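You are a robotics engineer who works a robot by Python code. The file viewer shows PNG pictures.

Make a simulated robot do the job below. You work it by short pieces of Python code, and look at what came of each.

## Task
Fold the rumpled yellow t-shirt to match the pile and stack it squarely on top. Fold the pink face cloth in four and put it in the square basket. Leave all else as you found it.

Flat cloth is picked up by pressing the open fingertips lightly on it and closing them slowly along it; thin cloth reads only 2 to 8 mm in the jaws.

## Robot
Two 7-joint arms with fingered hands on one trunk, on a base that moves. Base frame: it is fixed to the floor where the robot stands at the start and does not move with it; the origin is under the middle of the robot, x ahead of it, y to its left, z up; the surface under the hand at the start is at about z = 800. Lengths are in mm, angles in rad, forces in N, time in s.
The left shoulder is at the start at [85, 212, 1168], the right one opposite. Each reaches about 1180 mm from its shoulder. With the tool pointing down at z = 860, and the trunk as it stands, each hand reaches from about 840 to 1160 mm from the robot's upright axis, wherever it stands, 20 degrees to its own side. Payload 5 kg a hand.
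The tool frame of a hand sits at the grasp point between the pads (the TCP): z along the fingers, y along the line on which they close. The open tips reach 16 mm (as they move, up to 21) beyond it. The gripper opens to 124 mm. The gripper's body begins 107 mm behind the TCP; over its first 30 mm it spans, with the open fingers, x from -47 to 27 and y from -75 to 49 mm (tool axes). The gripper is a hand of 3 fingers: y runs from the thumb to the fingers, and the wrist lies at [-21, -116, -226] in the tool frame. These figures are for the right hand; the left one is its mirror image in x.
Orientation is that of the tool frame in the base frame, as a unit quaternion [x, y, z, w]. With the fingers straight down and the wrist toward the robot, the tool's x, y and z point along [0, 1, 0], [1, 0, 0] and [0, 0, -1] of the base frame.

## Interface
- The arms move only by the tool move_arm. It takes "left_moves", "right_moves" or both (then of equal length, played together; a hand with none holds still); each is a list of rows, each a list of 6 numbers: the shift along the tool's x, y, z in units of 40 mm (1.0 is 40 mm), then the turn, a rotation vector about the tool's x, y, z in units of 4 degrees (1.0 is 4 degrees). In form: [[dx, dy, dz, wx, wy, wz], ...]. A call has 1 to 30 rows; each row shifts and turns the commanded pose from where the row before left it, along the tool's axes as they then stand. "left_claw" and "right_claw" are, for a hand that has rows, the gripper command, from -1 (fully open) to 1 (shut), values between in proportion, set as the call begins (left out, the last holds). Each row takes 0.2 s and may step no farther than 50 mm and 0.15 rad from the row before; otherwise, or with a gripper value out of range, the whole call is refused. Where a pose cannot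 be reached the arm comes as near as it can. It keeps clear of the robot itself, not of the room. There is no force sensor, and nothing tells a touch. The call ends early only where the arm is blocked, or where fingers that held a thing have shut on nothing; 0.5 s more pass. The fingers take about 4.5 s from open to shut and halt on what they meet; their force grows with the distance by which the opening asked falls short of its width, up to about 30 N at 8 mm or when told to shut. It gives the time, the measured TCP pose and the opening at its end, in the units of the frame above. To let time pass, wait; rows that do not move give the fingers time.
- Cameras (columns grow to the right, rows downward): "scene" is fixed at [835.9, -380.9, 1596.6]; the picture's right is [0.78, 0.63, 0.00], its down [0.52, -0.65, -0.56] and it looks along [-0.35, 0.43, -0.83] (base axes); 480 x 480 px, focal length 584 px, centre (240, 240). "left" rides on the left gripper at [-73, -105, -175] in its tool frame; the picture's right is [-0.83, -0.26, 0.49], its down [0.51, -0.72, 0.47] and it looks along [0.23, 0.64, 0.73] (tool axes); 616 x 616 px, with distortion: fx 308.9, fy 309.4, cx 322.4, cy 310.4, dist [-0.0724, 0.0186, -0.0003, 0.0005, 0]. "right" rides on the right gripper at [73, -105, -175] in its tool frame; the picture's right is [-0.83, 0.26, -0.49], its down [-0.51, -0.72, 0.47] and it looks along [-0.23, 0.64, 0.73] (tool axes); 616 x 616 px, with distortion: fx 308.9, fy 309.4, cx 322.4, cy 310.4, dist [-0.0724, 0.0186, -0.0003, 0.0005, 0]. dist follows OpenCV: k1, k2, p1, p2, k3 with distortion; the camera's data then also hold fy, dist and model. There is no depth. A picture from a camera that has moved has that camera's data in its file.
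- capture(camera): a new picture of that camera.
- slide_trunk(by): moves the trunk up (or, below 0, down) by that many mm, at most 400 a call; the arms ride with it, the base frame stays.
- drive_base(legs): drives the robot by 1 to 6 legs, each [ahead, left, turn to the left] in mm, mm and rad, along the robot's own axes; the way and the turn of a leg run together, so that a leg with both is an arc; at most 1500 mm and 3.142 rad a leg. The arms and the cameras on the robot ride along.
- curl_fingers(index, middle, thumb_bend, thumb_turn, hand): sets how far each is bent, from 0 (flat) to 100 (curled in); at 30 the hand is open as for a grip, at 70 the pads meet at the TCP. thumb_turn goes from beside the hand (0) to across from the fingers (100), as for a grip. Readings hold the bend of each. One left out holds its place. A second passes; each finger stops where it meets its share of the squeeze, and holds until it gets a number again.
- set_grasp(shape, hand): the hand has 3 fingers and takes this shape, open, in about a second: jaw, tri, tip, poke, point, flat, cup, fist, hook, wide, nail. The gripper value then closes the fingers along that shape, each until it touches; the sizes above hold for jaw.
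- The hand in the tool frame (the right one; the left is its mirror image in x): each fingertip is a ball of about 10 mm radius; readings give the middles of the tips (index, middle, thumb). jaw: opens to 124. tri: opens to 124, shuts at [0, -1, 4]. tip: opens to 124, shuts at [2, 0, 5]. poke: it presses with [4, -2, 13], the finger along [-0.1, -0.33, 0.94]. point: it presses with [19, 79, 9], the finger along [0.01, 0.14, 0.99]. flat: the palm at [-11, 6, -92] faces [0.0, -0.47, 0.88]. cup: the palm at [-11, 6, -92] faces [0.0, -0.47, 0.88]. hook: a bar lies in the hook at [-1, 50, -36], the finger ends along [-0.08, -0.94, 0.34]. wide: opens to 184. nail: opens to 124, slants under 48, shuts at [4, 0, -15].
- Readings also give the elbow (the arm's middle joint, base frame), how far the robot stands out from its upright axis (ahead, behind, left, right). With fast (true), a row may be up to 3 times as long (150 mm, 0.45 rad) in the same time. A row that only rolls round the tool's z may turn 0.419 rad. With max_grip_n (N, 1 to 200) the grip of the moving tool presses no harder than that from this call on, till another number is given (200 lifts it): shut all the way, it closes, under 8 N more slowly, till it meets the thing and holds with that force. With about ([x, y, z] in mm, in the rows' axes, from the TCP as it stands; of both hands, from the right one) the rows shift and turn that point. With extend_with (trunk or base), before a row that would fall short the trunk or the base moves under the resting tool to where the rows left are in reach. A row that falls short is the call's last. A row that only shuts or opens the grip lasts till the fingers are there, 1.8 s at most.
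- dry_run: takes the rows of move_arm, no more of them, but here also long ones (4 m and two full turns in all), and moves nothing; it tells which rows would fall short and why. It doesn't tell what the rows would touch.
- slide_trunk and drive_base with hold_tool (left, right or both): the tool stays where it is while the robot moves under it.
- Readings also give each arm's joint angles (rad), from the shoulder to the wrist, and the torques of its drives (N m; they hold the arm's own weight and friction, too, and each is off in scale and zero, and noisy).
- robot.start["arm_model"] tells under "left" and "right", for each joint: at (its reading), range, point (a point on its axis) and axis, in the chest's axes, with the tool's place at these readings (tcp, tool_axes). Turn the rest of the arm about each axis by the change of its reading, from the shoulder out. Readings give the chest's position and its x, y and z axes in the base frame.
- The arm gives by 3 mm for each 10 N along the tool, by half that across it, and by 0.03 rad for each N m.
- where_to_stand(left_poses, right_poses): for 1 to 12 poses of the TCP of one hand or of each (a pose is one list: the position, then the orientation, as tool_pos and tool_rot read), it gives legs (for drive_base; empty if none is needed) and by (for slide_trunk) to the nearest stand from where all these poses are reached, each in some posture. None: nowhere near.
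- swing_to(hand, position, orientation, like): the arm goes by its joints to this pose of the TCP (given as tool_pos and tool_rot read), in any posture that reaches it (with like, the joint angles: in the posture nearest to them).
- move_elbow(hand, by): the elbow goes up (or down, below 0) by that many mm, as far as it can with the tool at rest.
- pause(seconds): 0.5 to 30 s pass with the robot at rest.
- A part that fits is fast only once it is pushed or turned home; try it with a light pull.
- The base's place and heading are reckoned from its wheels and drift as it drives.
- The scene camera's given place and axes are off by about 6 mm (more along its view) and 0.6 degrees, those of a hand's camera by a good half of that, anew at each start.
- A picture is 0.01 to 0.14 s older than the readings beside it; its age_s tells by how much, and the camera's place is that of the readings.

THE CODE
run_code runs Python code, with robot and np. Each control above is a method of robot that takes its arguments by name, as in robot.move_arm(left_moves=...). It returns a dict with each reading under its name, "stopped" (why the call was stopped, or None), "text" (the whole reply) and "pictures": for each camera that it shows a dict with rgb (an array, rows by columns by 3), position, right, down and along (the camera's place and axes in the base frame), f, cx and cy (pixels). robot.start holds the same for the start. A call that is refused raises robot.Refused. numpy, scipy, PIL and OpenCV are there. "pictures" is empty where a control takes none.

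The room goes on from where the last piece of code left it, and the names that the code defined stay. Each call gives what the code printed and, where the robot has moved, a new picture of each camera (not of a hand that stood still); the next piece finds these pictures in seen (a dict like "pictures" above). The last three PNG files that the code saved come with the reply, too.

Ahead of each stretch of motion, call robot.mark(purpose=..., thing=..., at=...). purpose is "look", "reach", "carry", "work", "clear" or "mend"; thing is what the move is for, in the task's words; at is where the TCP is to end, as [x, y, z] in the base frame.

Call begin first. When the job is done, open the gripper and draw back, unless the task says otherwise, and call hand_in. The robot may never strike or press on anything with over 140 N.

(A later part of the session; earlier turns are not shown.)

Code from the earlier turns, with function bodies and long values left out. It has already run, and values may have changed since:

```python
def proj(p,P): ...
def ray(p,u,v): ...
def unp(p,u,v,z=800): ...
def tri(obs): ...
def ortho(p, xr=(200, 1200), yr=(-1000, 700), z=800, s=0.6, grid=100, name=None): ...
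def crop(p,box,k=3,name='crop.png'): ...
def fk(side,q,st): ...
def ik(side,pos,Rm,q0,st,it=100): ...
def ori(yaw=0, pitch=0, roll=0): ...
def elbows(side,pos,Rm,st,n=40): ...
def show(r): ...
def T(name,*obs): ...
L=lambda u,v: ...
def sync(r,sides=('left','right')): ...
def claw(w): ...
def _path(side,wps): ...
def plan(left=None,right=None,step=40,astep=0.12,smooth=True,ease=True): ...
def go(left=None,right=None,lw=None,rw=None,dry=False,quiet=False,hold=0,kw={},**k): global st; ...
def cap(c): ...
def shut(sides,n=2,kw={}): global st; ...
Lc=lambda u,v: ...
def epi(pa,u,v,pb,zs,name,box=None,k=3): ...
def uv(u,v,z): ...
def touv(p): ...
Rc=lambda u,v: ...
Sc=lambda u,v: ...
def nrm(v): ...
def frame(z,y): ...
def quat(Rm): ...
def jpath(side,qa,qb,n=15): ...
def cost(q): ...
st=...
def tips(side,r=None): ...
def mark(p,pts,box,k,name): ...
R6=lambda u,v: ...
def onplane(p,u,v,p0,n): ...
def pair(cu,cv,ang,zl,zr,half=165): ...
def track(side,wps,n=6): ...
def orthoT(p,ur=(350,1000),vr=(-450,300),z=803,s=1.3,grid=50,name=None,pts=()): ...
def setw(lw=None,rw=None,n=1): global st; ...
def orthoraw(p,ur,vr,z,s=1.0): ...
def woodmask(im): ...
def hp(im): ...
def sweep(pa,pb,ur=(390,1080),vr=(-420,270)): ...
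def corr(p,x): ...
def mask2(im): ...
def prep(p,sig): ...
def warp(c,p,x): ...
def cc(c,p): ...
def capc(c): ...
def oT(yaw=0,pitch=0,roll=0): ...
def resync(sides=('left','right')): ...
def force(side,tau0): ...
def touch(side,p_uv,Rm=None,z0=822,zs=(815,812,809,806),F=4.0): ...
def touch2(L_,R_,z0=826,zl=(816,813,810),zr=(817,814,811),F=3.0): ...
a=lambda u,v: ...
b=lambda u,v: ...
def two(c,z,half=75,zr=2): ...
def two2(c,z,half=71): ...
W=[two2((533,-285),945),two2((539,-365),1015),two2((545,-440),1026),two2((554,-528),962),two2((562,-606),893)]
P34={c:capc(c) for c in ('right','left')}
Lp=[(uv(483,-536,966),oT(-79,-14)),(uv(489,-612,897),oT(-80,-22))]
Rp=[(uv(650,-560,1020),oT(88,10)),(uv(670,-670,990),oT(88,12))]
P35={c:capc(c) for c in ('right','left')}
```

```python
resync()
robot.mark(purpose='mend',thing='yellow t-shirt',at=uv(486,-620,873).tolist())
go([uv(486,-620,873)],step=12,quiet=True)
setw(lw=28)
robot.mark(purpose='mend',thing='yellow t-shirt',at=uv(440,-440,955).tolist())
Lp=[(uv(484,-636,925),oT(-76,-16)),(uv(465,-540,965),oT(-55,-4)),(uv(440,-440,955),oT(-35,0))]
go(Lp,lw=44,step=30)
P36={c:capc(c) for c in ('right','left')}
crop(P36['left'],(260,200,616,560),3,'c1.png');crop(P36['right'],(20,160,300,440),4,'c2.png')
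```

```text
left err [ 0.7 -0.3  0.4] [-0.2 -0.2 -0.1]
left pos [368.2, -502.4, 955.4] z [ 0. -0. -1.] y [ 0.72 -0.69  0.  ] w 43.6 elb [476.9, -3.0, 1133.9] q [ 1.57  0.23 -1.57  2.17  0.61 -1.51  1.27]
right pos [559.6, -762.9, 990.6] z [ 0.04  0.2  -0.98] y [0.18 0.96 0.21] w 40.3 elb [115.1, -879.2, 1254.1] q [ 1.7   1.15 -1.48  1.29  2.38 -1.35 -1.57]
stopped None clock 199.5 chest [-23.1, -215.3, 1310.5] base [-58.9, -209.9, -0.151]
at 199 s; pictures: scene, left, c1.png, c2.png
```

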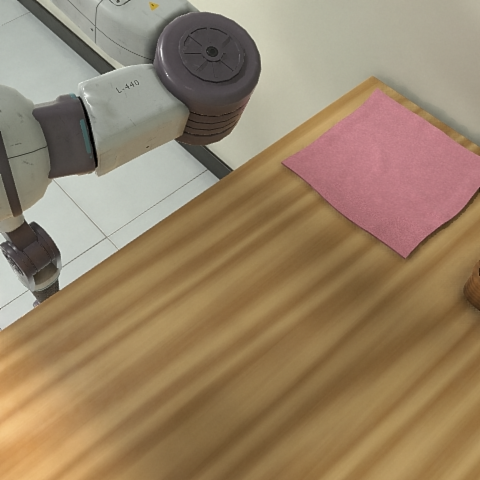

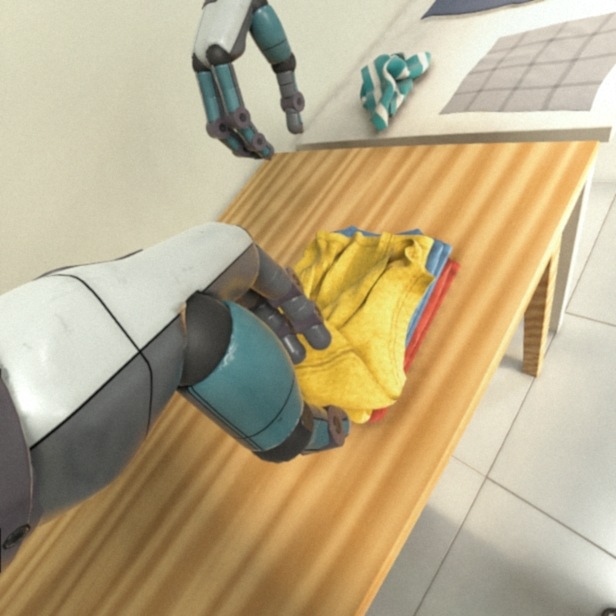

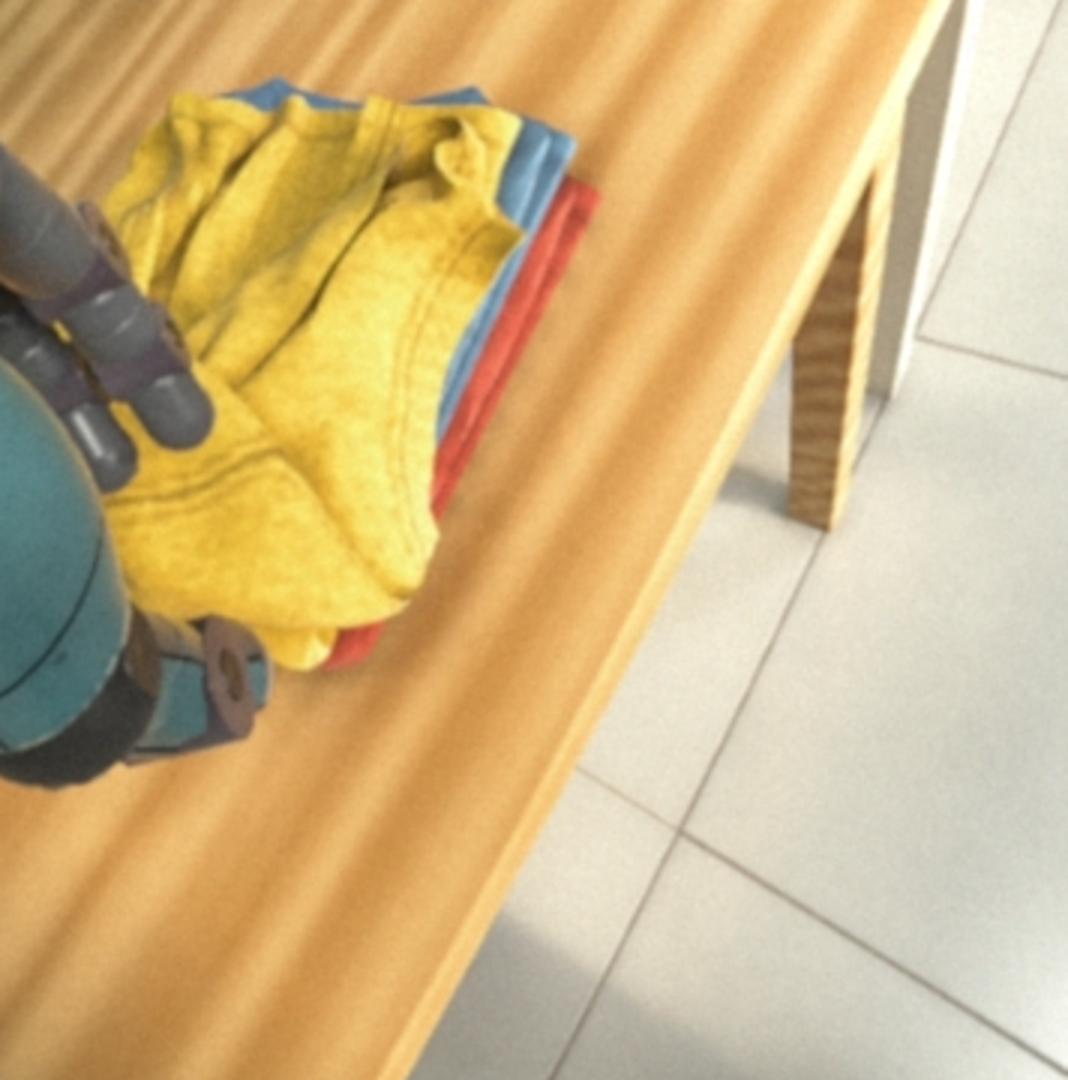

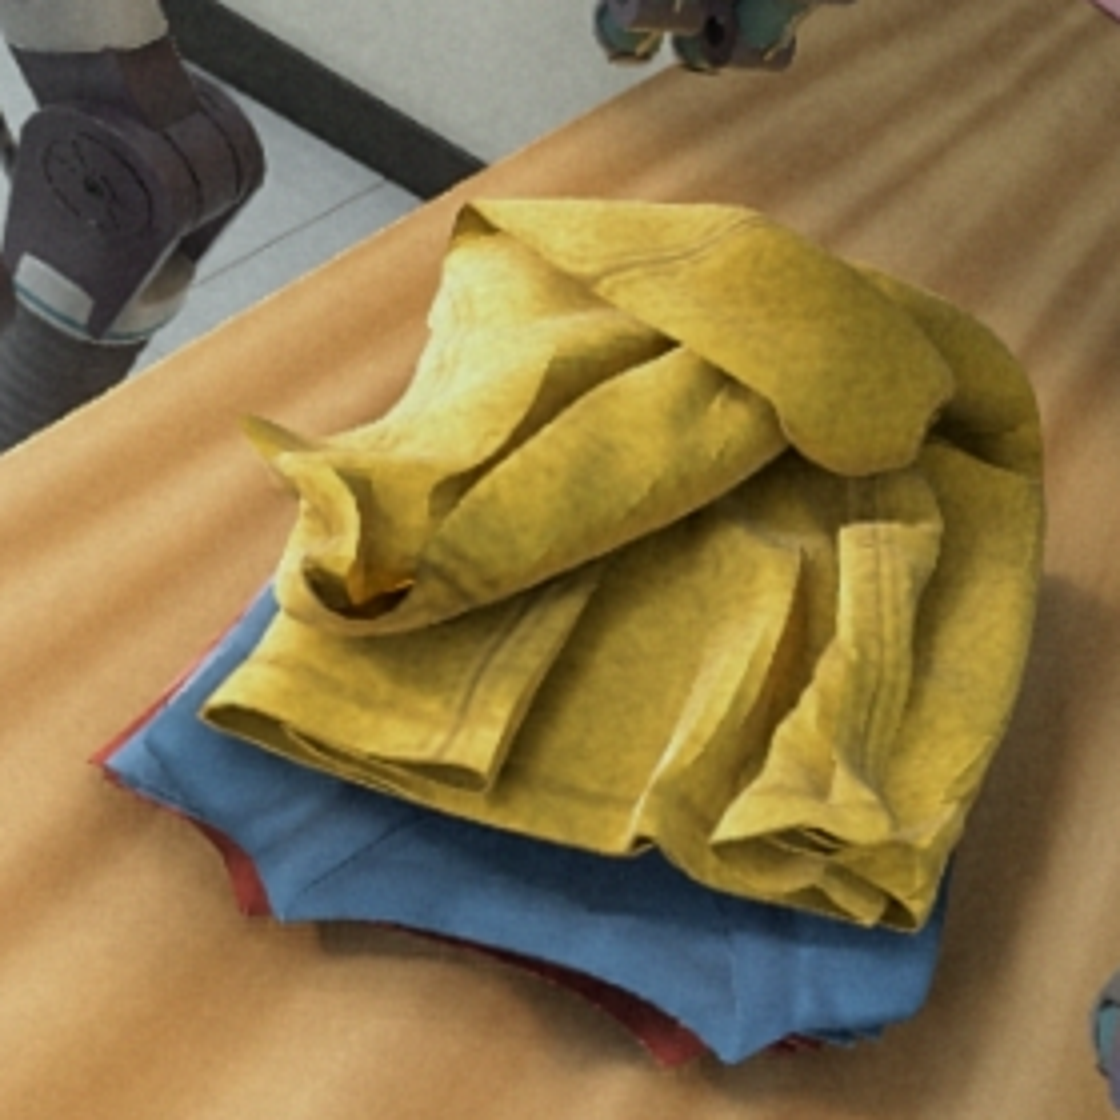

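```python
a=lambda u,v:(P36['right'],20+u/4-.4,160+v/4-.4);b=lambda u,v:(P36['left'],260+u/3-.3,200+v/3-.3)
for n,o in [('far corner',(a(468,205),b(408,600))),('far collar tip',(a(430,322),b(438,535))),('armhole x',(a(598,283),b(278,452))),('near collar tip',(a(245,418),b(522,237))),('near corner',(a(335,615),b(465,122))),('hem near',(a(200,712),b(520,118))),('hem far',(a(920,930),b(172,98))),('blue near',(a(105,765),b(575,138))),('blue tip near',(a(280,918),b(475,87))),('blue tip far',(a(730,1062),b(277,78))),('sleeve junction',(a(683,347),b(232,387)))]:
    X,e=tri(o);print(n,touv(X).round(),e)
X,e=tri([b(408,600),(P35['left'],496,590)]);print(touv(X),e)
```

```text
far corner [ 420. -461.  860.] [1.1, 1.1]
far collar tip [ 431. -488.  833.] [2.9, 2.9]
armhole x [ 475. -482.  877.] [2.6, 2.6]
near collar tip [ 441. -587.  868.] [3.5, 3.5]
near corner [ 489. -627.  867.] [0.2, 0.2]
hem near [ 479. -649.  846.] [3.6, 3.6]
hem far [ 650. -620.  855.] [4.3, 4.3]
blue near [ 465. -660.  825.] [3.4, 3.4]
blue tip near [ 517. -675.  828.] [4.0, 4.0]
blue tip far [ 623. -662.  829.] [4.7, 4.7]
sleeve junction [ 506. -493.  880.] [0.0, 0.0]
[ 418.14 -458.01  875.5 ] [4.0, 4.0]
at 199 s; pictures: none, as the robot has not moved
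```

```python
resync()
Rm=oT(-28,38);g=uv(440,-464,863)
Lp=[(g-60*Rm[:,2],Rm)];Rp=[(uv(530,-745,985),oT(70,8))]
go(Lp+[(g,Rm)],Rp+Rp,dry=True);track('left',Lp+[(g,Rm)])
```

```text
9 rows: every row is in reach
left fingertips at the last pose, as now bent (base frame): [[381.0, -549.0, 878.0], [395.0, -530.0, 878.0], [344.0, -511.0, 840.0]]
right fingertips at the last pose, as now bent (base frame): [[417.0, -788.0, 984.0], [438.0, -799.0, 984.0], [395.0, -844.0, 978.0]]
left 0 [ 1.38  0.22 -1.94  2.25 -0.46 -1.64  1.6 ] elbow [ 426.   69. 1043.] wrist [ 214. -320. 1017.]
left 1 [ 1.36  0.22 -1.96  2.11 -0.48 -1.53  1.66] elbow [ 422.   65. 1036.] wrist [ 247. -337.  970.]
at 199 s; pictures: scene
```

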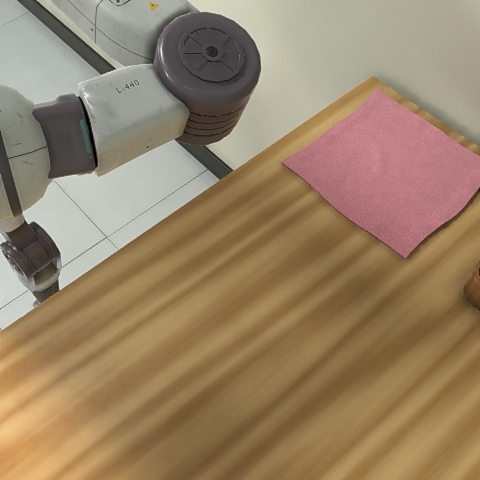

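```python
Rm=oT(-35,32)
robot.mark(purpose='mend',thing='yellow t-shirt',at=g.tolist())
go([(g-55*Rm[:,2],Rm)],Rp,lw=48,step=25)
P37={c:capc(c) for c in ('right','left')}
tp=[g,*(tips('left')+55*Rm[:,2])]
mark(P37['left'],tp,(240,240,500,500),4,'c1.png');mark(P37['right'],tp,(120,150,400,430),4,'c2.png')
```

```text
left err [ 0.2  0.3 -0.2] [ 0.1 -0.1  0. ]
right err [0.2 0.3 0.5] [-0.3 -0.3  0.2]
left pos [343.0, -505.4, 909.4] z [ 0.38 -0.37 -0.85] y [ 0.61 -0.59  0.53] w 47.5 elb [434.0, 36.9, 1051.0] q [ 1.39  0.3  -1.85  2.26 -0.3  -1.44  1.49]
right pos [410.0, -817.0, 985.5] z [ 0.07  0.12 -0.99] y [0.47 0.87 0.14] w 40.3 elb [-72.0, -906.1, 1293.0] q [ 1.61  1.56 -1.48  1.68  2.33 -1.08 -1.4 ]
stopped None clock 201.5 chest [-22.7, -215.4, 1309.9] base [-58.8, -209.9, -0.151]
at 201 s; pictures: scene, right, left, c1.png, c2.png
```

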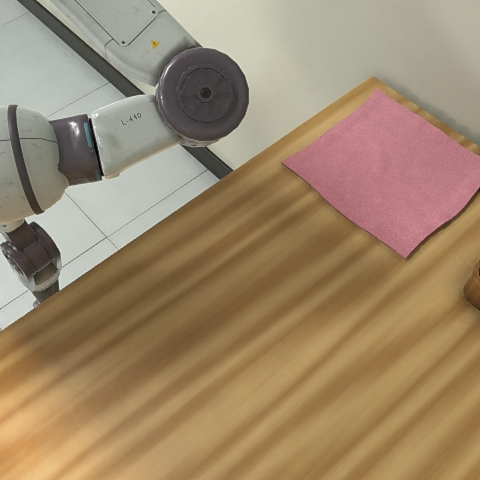

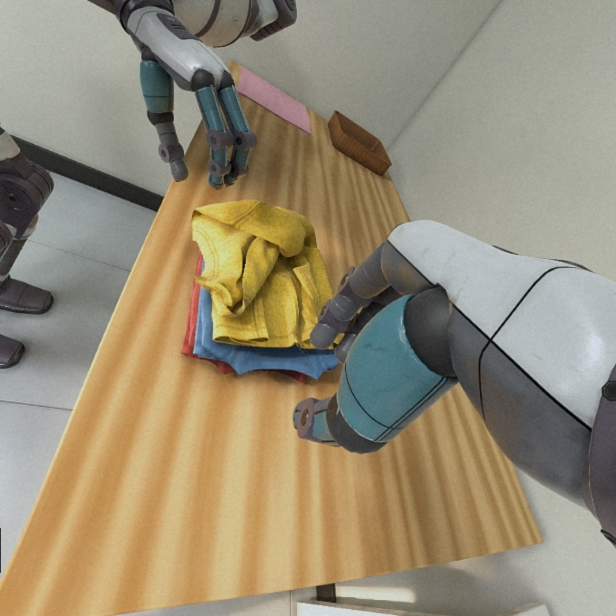

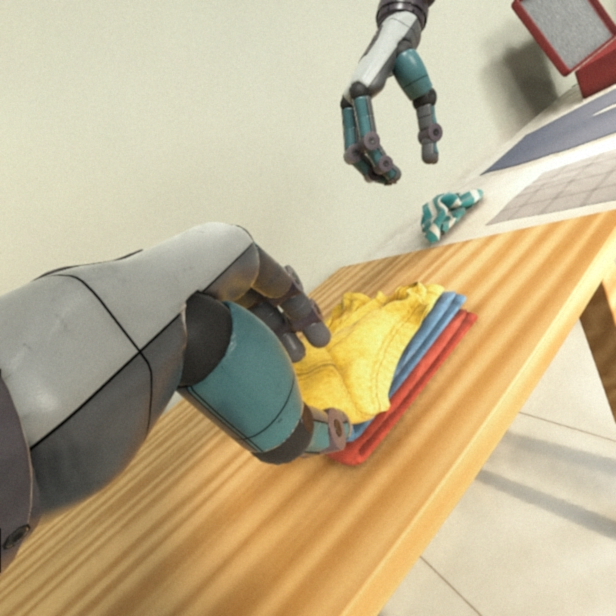

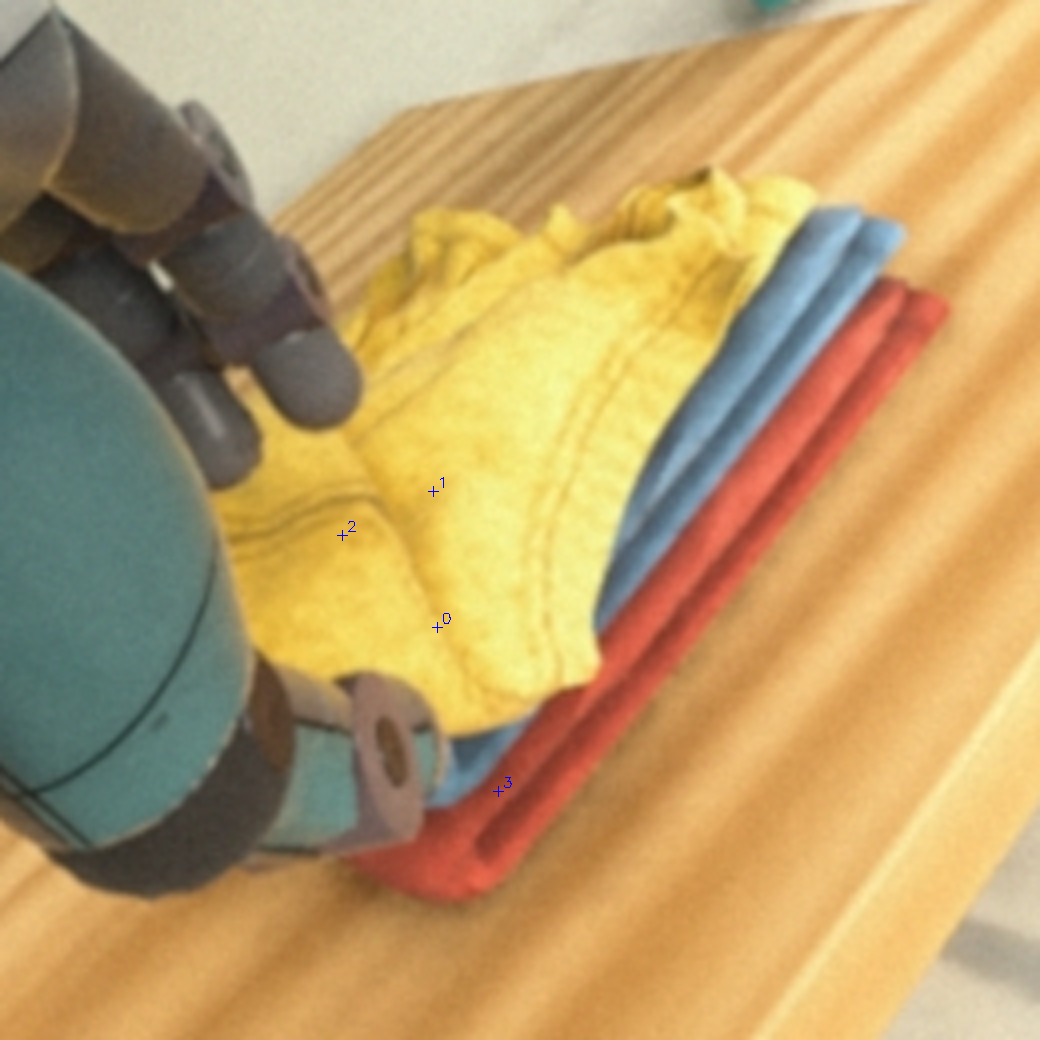

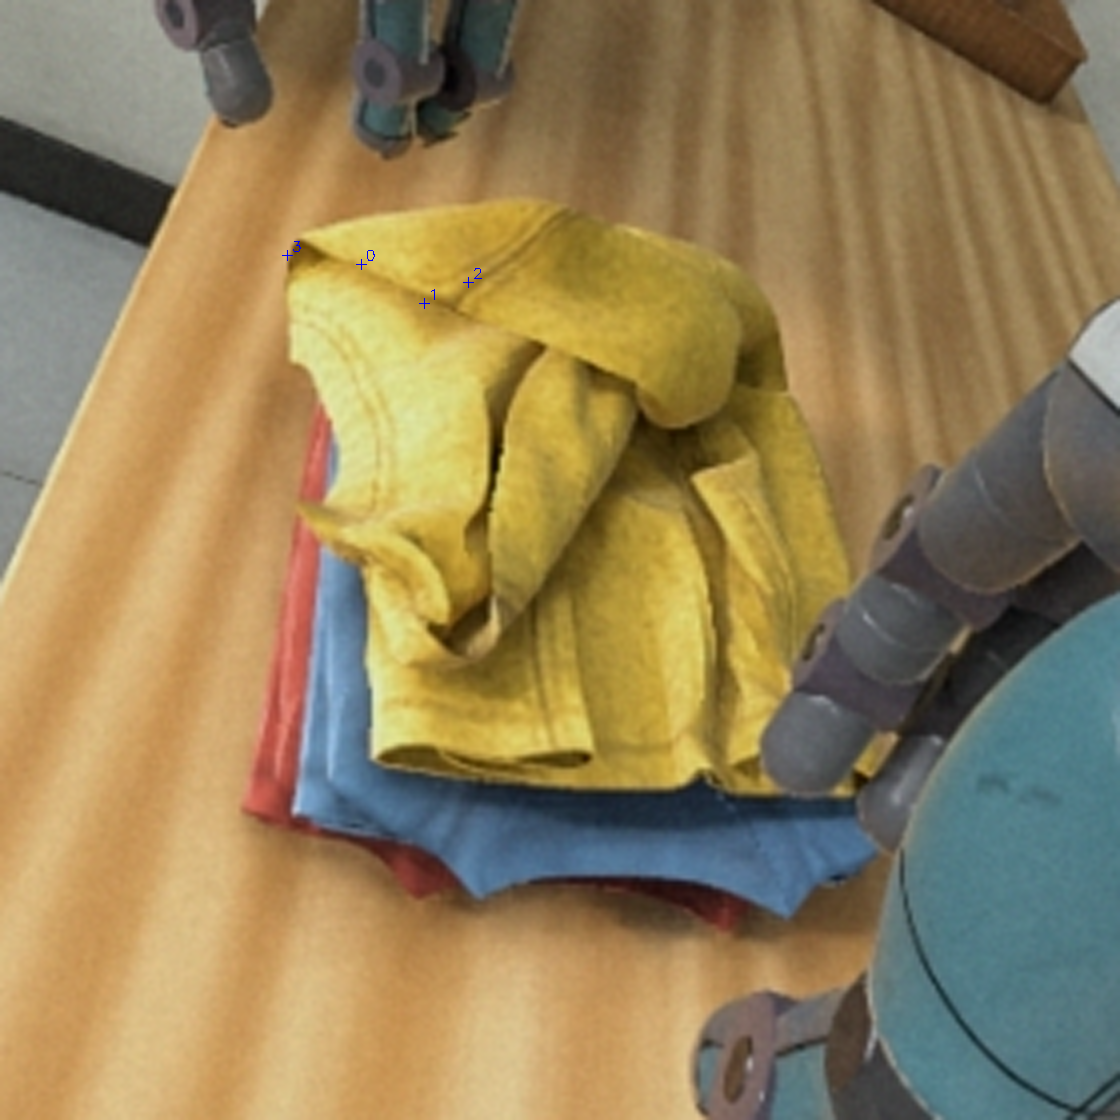

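```python
c=lambda u,v:(P37['left'],240+u/4-.4,240+v/4-.4);d=lambda u,v:(P37['right'],120+u/4-.4,150+v/4-.4)
for n,o in [('corner LL',(b(405,602),c(500,715))),('armhole LL',(b(278,452),c(372,497))),('collar tip LL',(b(438,535),c(600,665))),('corner LR',(c(500,715),d(300,240))),('corner RR',(a(468,205),d(300,240))),('armhole RR',(a(598,283),d(450,307))),('armhole top RR',(a(760,215),d(568,210))),('bulge RR',(a(860,472),d(680,425)))]:
    X,e=tri(o);print(n,touv(X).round(),e)
print([touv(t).round() for t in tp])
```

```text
corner LL [ 427. -460.  846.] [0.5, 0.5]
armhole LL [ 477. -480.  877.] [0.0, 0.0]
collar tip LL [ 436. -487.  829.] [0.0, 0.0]
corner LR [ 418. -456.  855.] [1.8, 1.8]
corner RR [ 419. -462.  860.] [0.6, 0.6]
armhole RR [ 471. -478.  872.] [0.7, 0.7]
armhole top RR [ 500. -441.  902.] [0.4, 0.4]
bulge RR [ 570. -473.  855.] [0.1, 0.1]
[array([ 440., -464.,  863.]), array([ 461., -488.,  875.]), array([ 475., -468.,  876.]), array([ 417., -448.,  842.])]
at 201 s; pictures: none, as the robot has not moved
```

```python
g=uv(442,-460,862)
robot.mark(purpose='mend',thing='yellow t-shirt',at=g.tolist())
go([(g,Rm)],step=14,quiet=True)
shut(['left'],2)
robot.mark(purpose='mend',thing='yellow t-shirt',at=uv(470,-478,935).tolist())
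go([(uv(448,-466,900),oT(-35,26)),(uv(478,-484,945),oT(-36,16))],step=16,quiet=True)
print(st['left_fingertips'])
P38={c:capc(c) for c in ('right','left')}
crop(P38['left'],(240,240,540,540),3,'c1.png');crop(P38['right'],(120,130,400,410),4,'c2.png')
```

```text
stopped None [('left', 0.0, [[-7.4, 6.8, 6.4], [8.9, 6.0, 7.1], [-1.1, -13.3, 4.6]])] 205.8
[[-6.9, 7.5, 4.9], [10.2, 5.6, 7.2], [-1.1, -13.3, 4.6]]
at 208 s; pictures: scene, left, c1.png, c2.png
```

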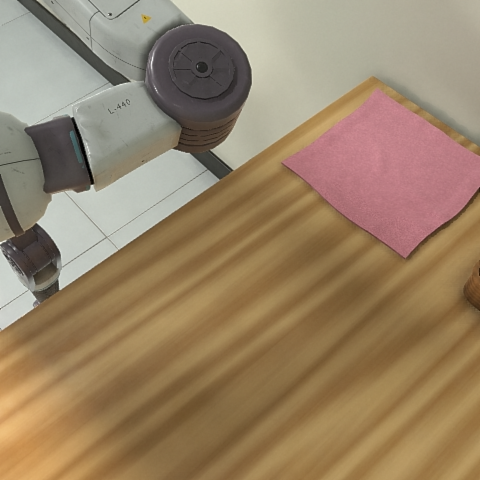

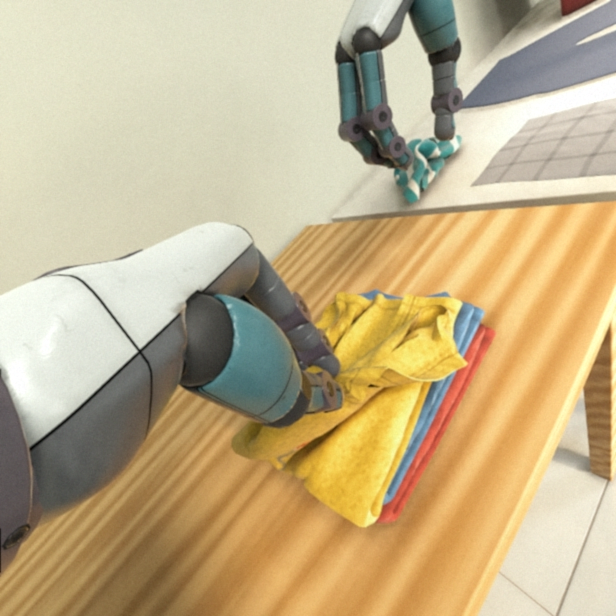

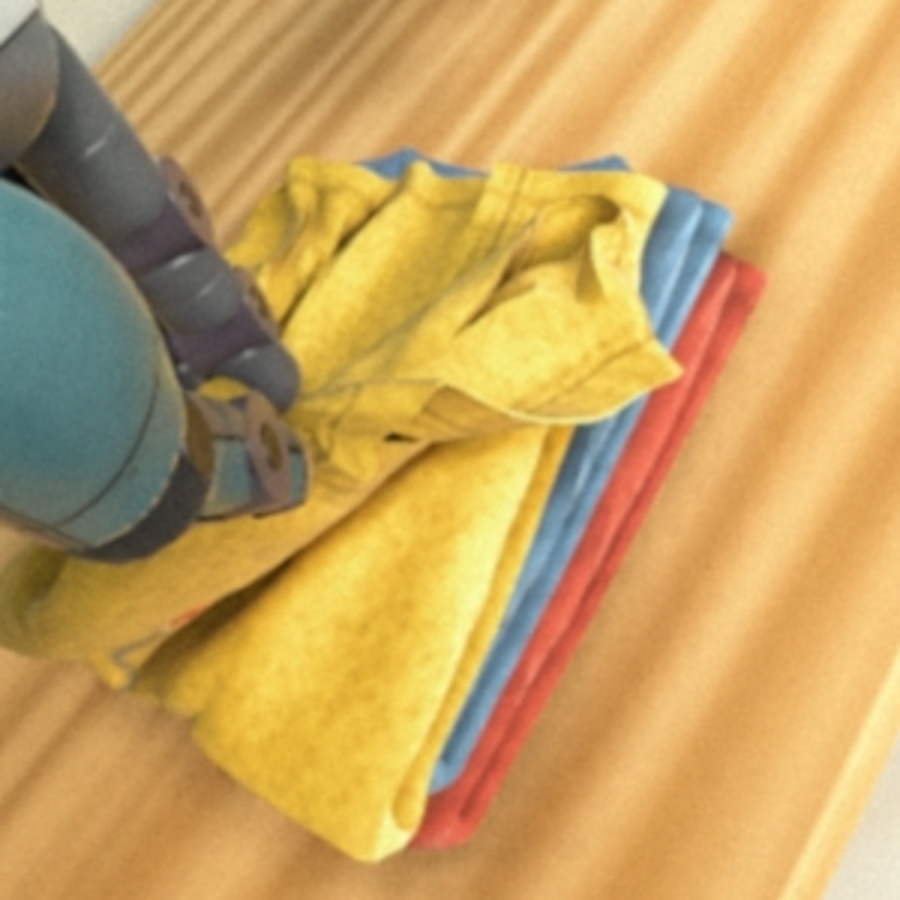

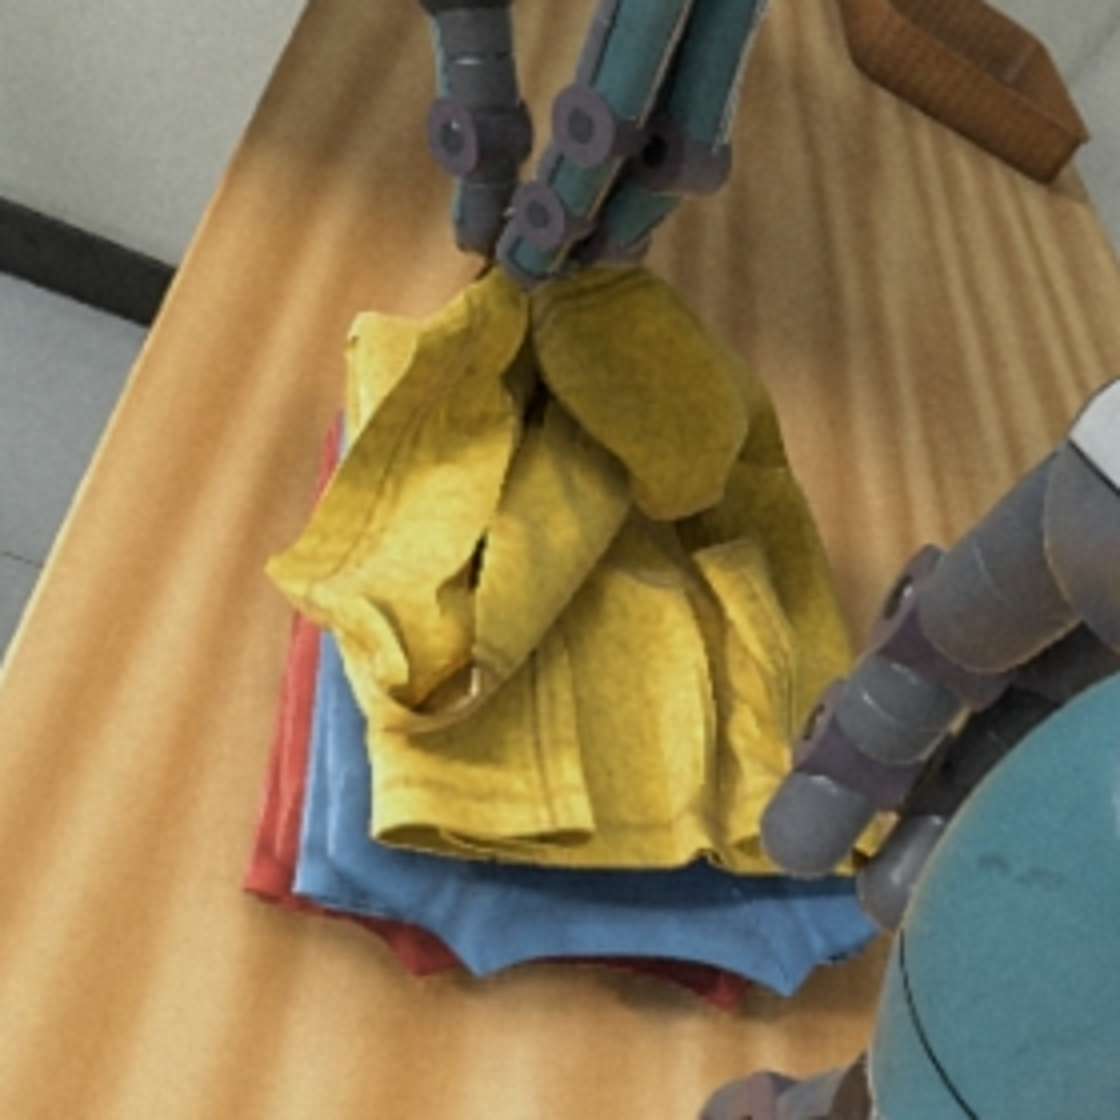

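```python
Lp=[(uv(540,-533,972),oT(-40,2)),(uv(597,-580,947),oT(-46,-10)),(uv(634,-610,892),oT(-50,-20))]
go(Lp,dry=True)
robot.mark(purpose='mend',thing='yellow t-shirt',at=Lp[-1][0].tolist())
go(Lp,step=16,astep=0.08)
P39={c:capc(c) for c in ('right','left')}
crop(P39['right'],(120,130,400,410),4,'c2.png');orthoT(P39['left'],(380,720),(-700,-320),860,2.4,20,'c1.png');orthoT(P39['right'],(380,720),(-700,-320),860,2.4,20,'c3.png')
```

```text
7 rows: every row is in reach
left fingertips at the last pose, as now bent (base frame): [[529.0, -707.0, 885.0], [543.0, -698.0, 883.0], [525.0, -689.0, 892.0]]
left err [-1.1  0.4 -0.4] [-0.1  0.2 -0.2]
left pos [532.1, -699.4, 891.6] z [-0.18  0.29 -0.94] y [ 0.48 -0.81 -0.34] w 0.0 elb [435.9, -231.3, 1180.1] q [ 1.66 -0.26 -1.54  1.    1.18 -1.24  0.42]
right pos [410.0, -816.8, 985.6] z [ 0.07  0.12 -0.99] y [0.47 0.87 0.14] w 40.3 elb [-71.0, -905.9, 1293.2] q [ 1.61  1.56 -1.48  1.68  2.33 -1.08 -1.4 ]
stopped None clock 214.4 chest [-22.9, -214.9, 1309.8] base [-58.8, -209.9, -0.151]
at 214 s; pictures: scene, left, c2.png, c1.png, c3.png
```

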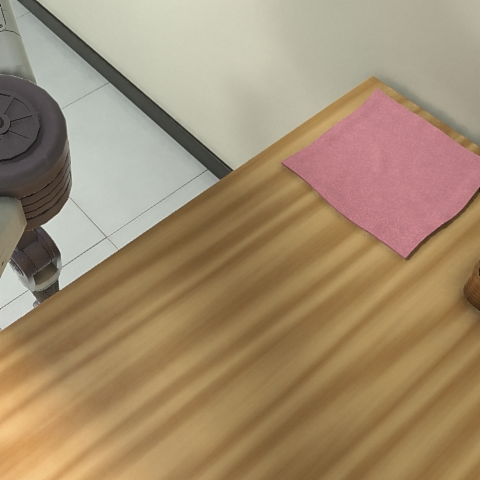

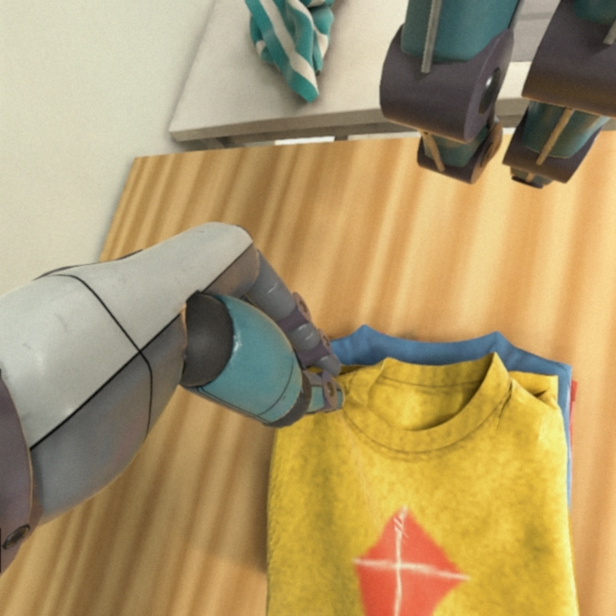

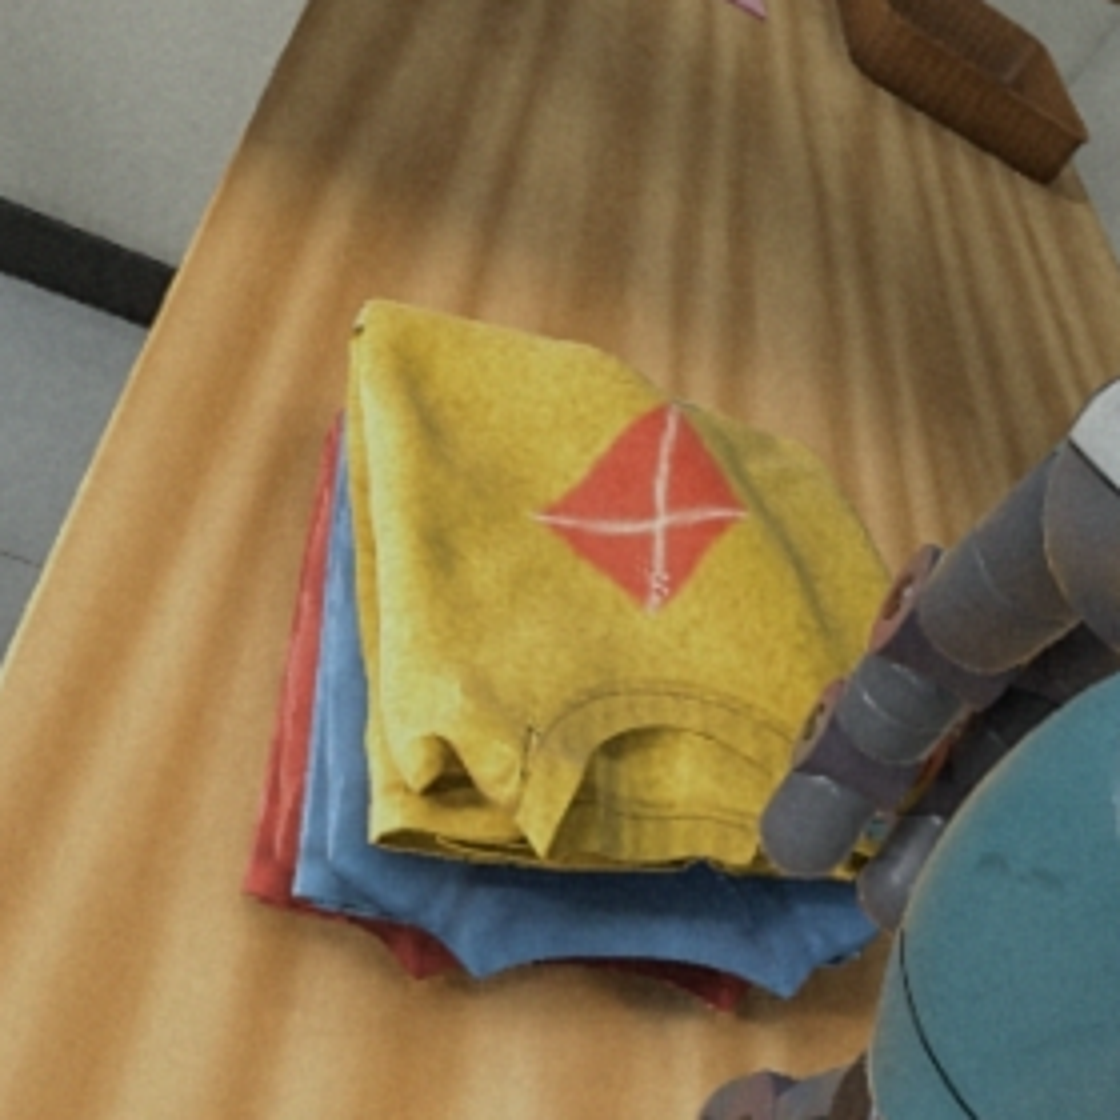

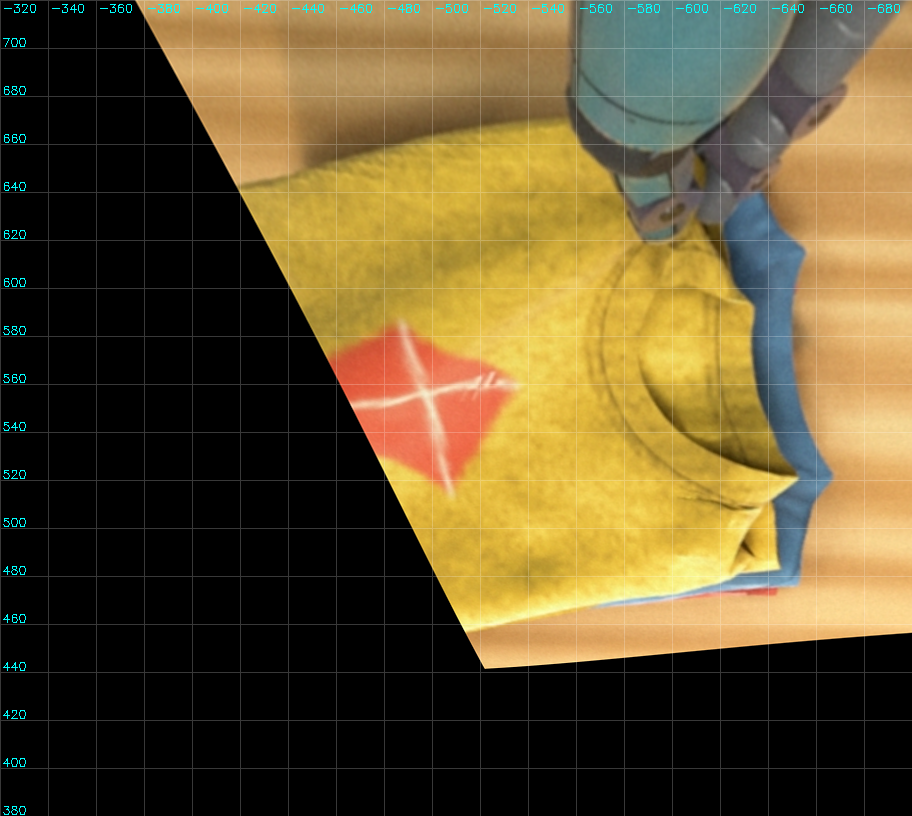

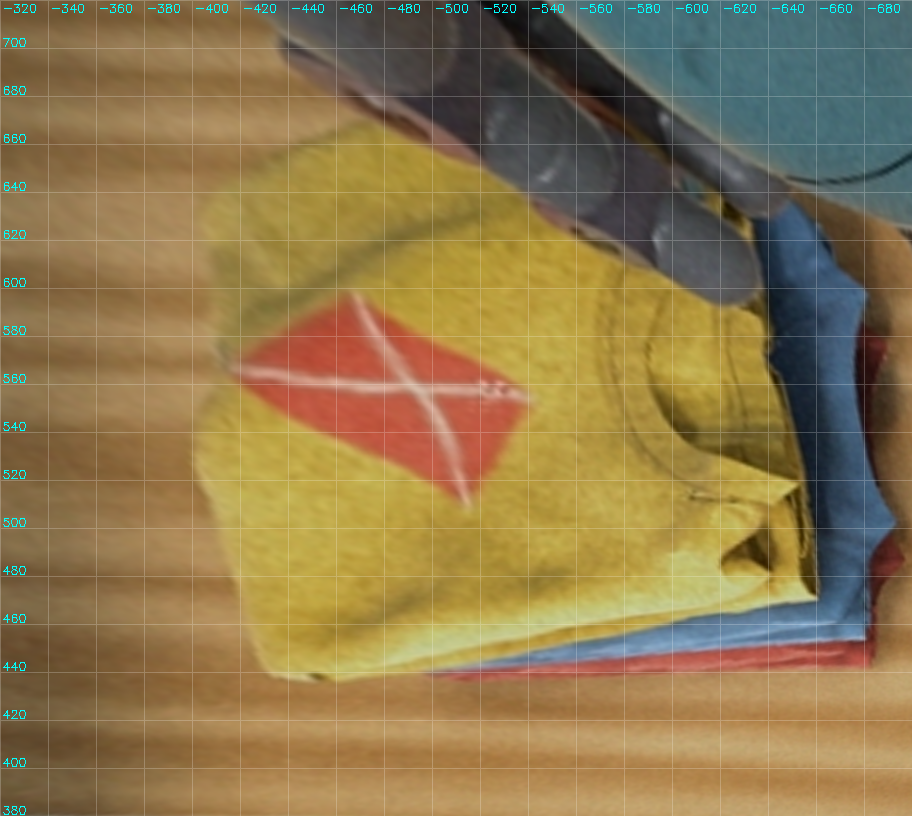

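```python
robot.mark(purpose='mend',thing='yellow t-shirt',at=uv(650,-620,878).tolist())
go([uv(650,-620,878)],step=10,quiet=True)
P40={c:capc(c) for c in ('right','left')}
orthoT(P40['left'],(380,720),(-700,-320),860,2.4,20,'c1.png');orthoT(P40['right'],(380,720),(-700,-320),860,2.4,20,'c3.png')
```

```text
at 216 s; pictures: scene, left, c1.png, c3.png
```

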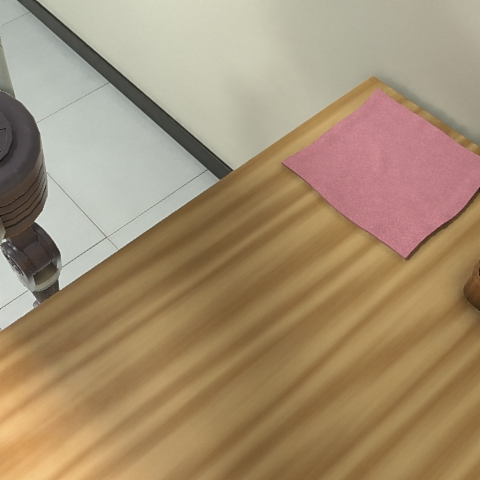

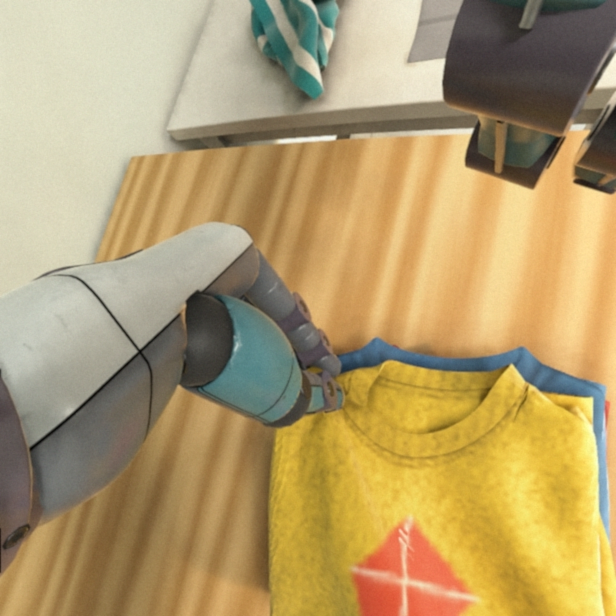

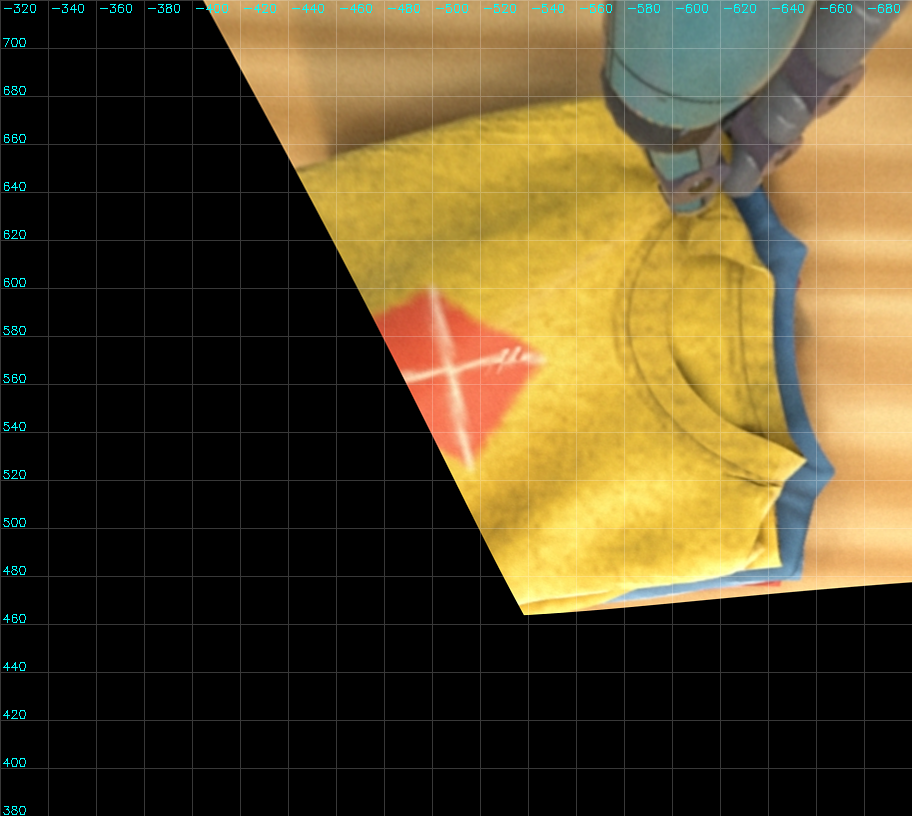

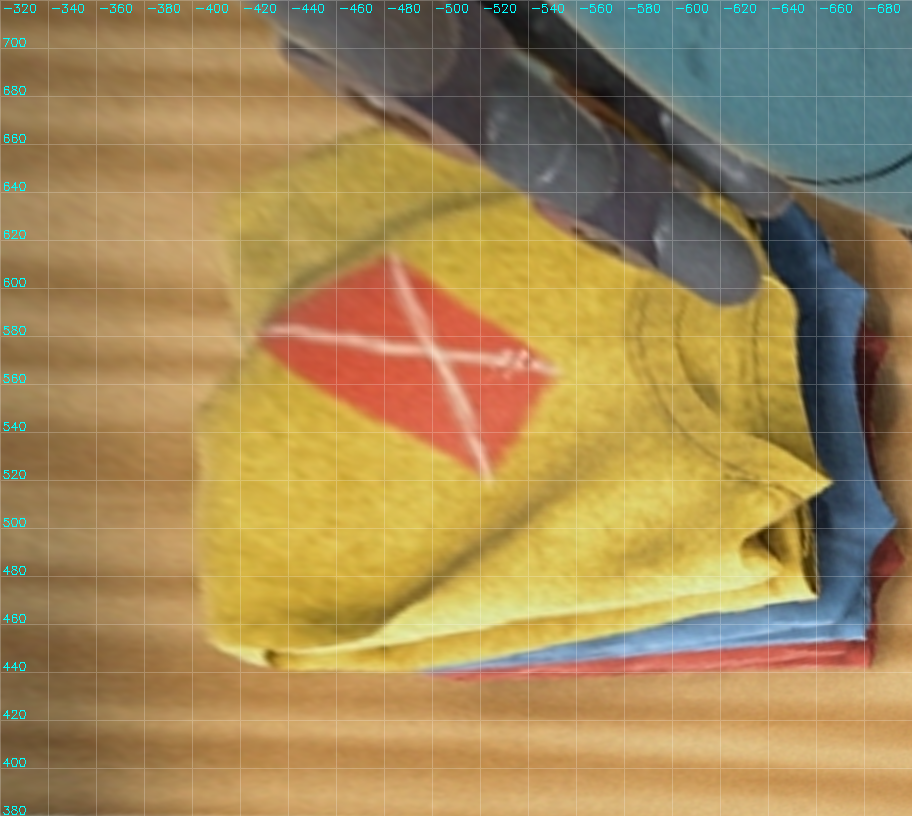

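```python
resync()
robot.mark(purpose='clear',thing='yellow t-shirt',at=uv(640,-500,1010).tolist())
go([uv(647,-620,876)],lw=28,hold=5,quiet=True)
go([(uv(655,-634,925),oT(-50,-18)),(uv(640,-500,1010),oT(-45,-12))],step=30,quiet=True)
P41={c:capc(c) for c in ('right','left')}
orthoT(P41['left'],(380,720),(-700,-320),855,2.4,20,'c1.png');crop(P41['right'],(120,130,400,410),4,'c2.png')
print(touv(P41['left']['position']))
```

```text
[ 537.11 -505.29 1206.72]
at 220 s; pictures: scene, left, c1.png, c2.png
```

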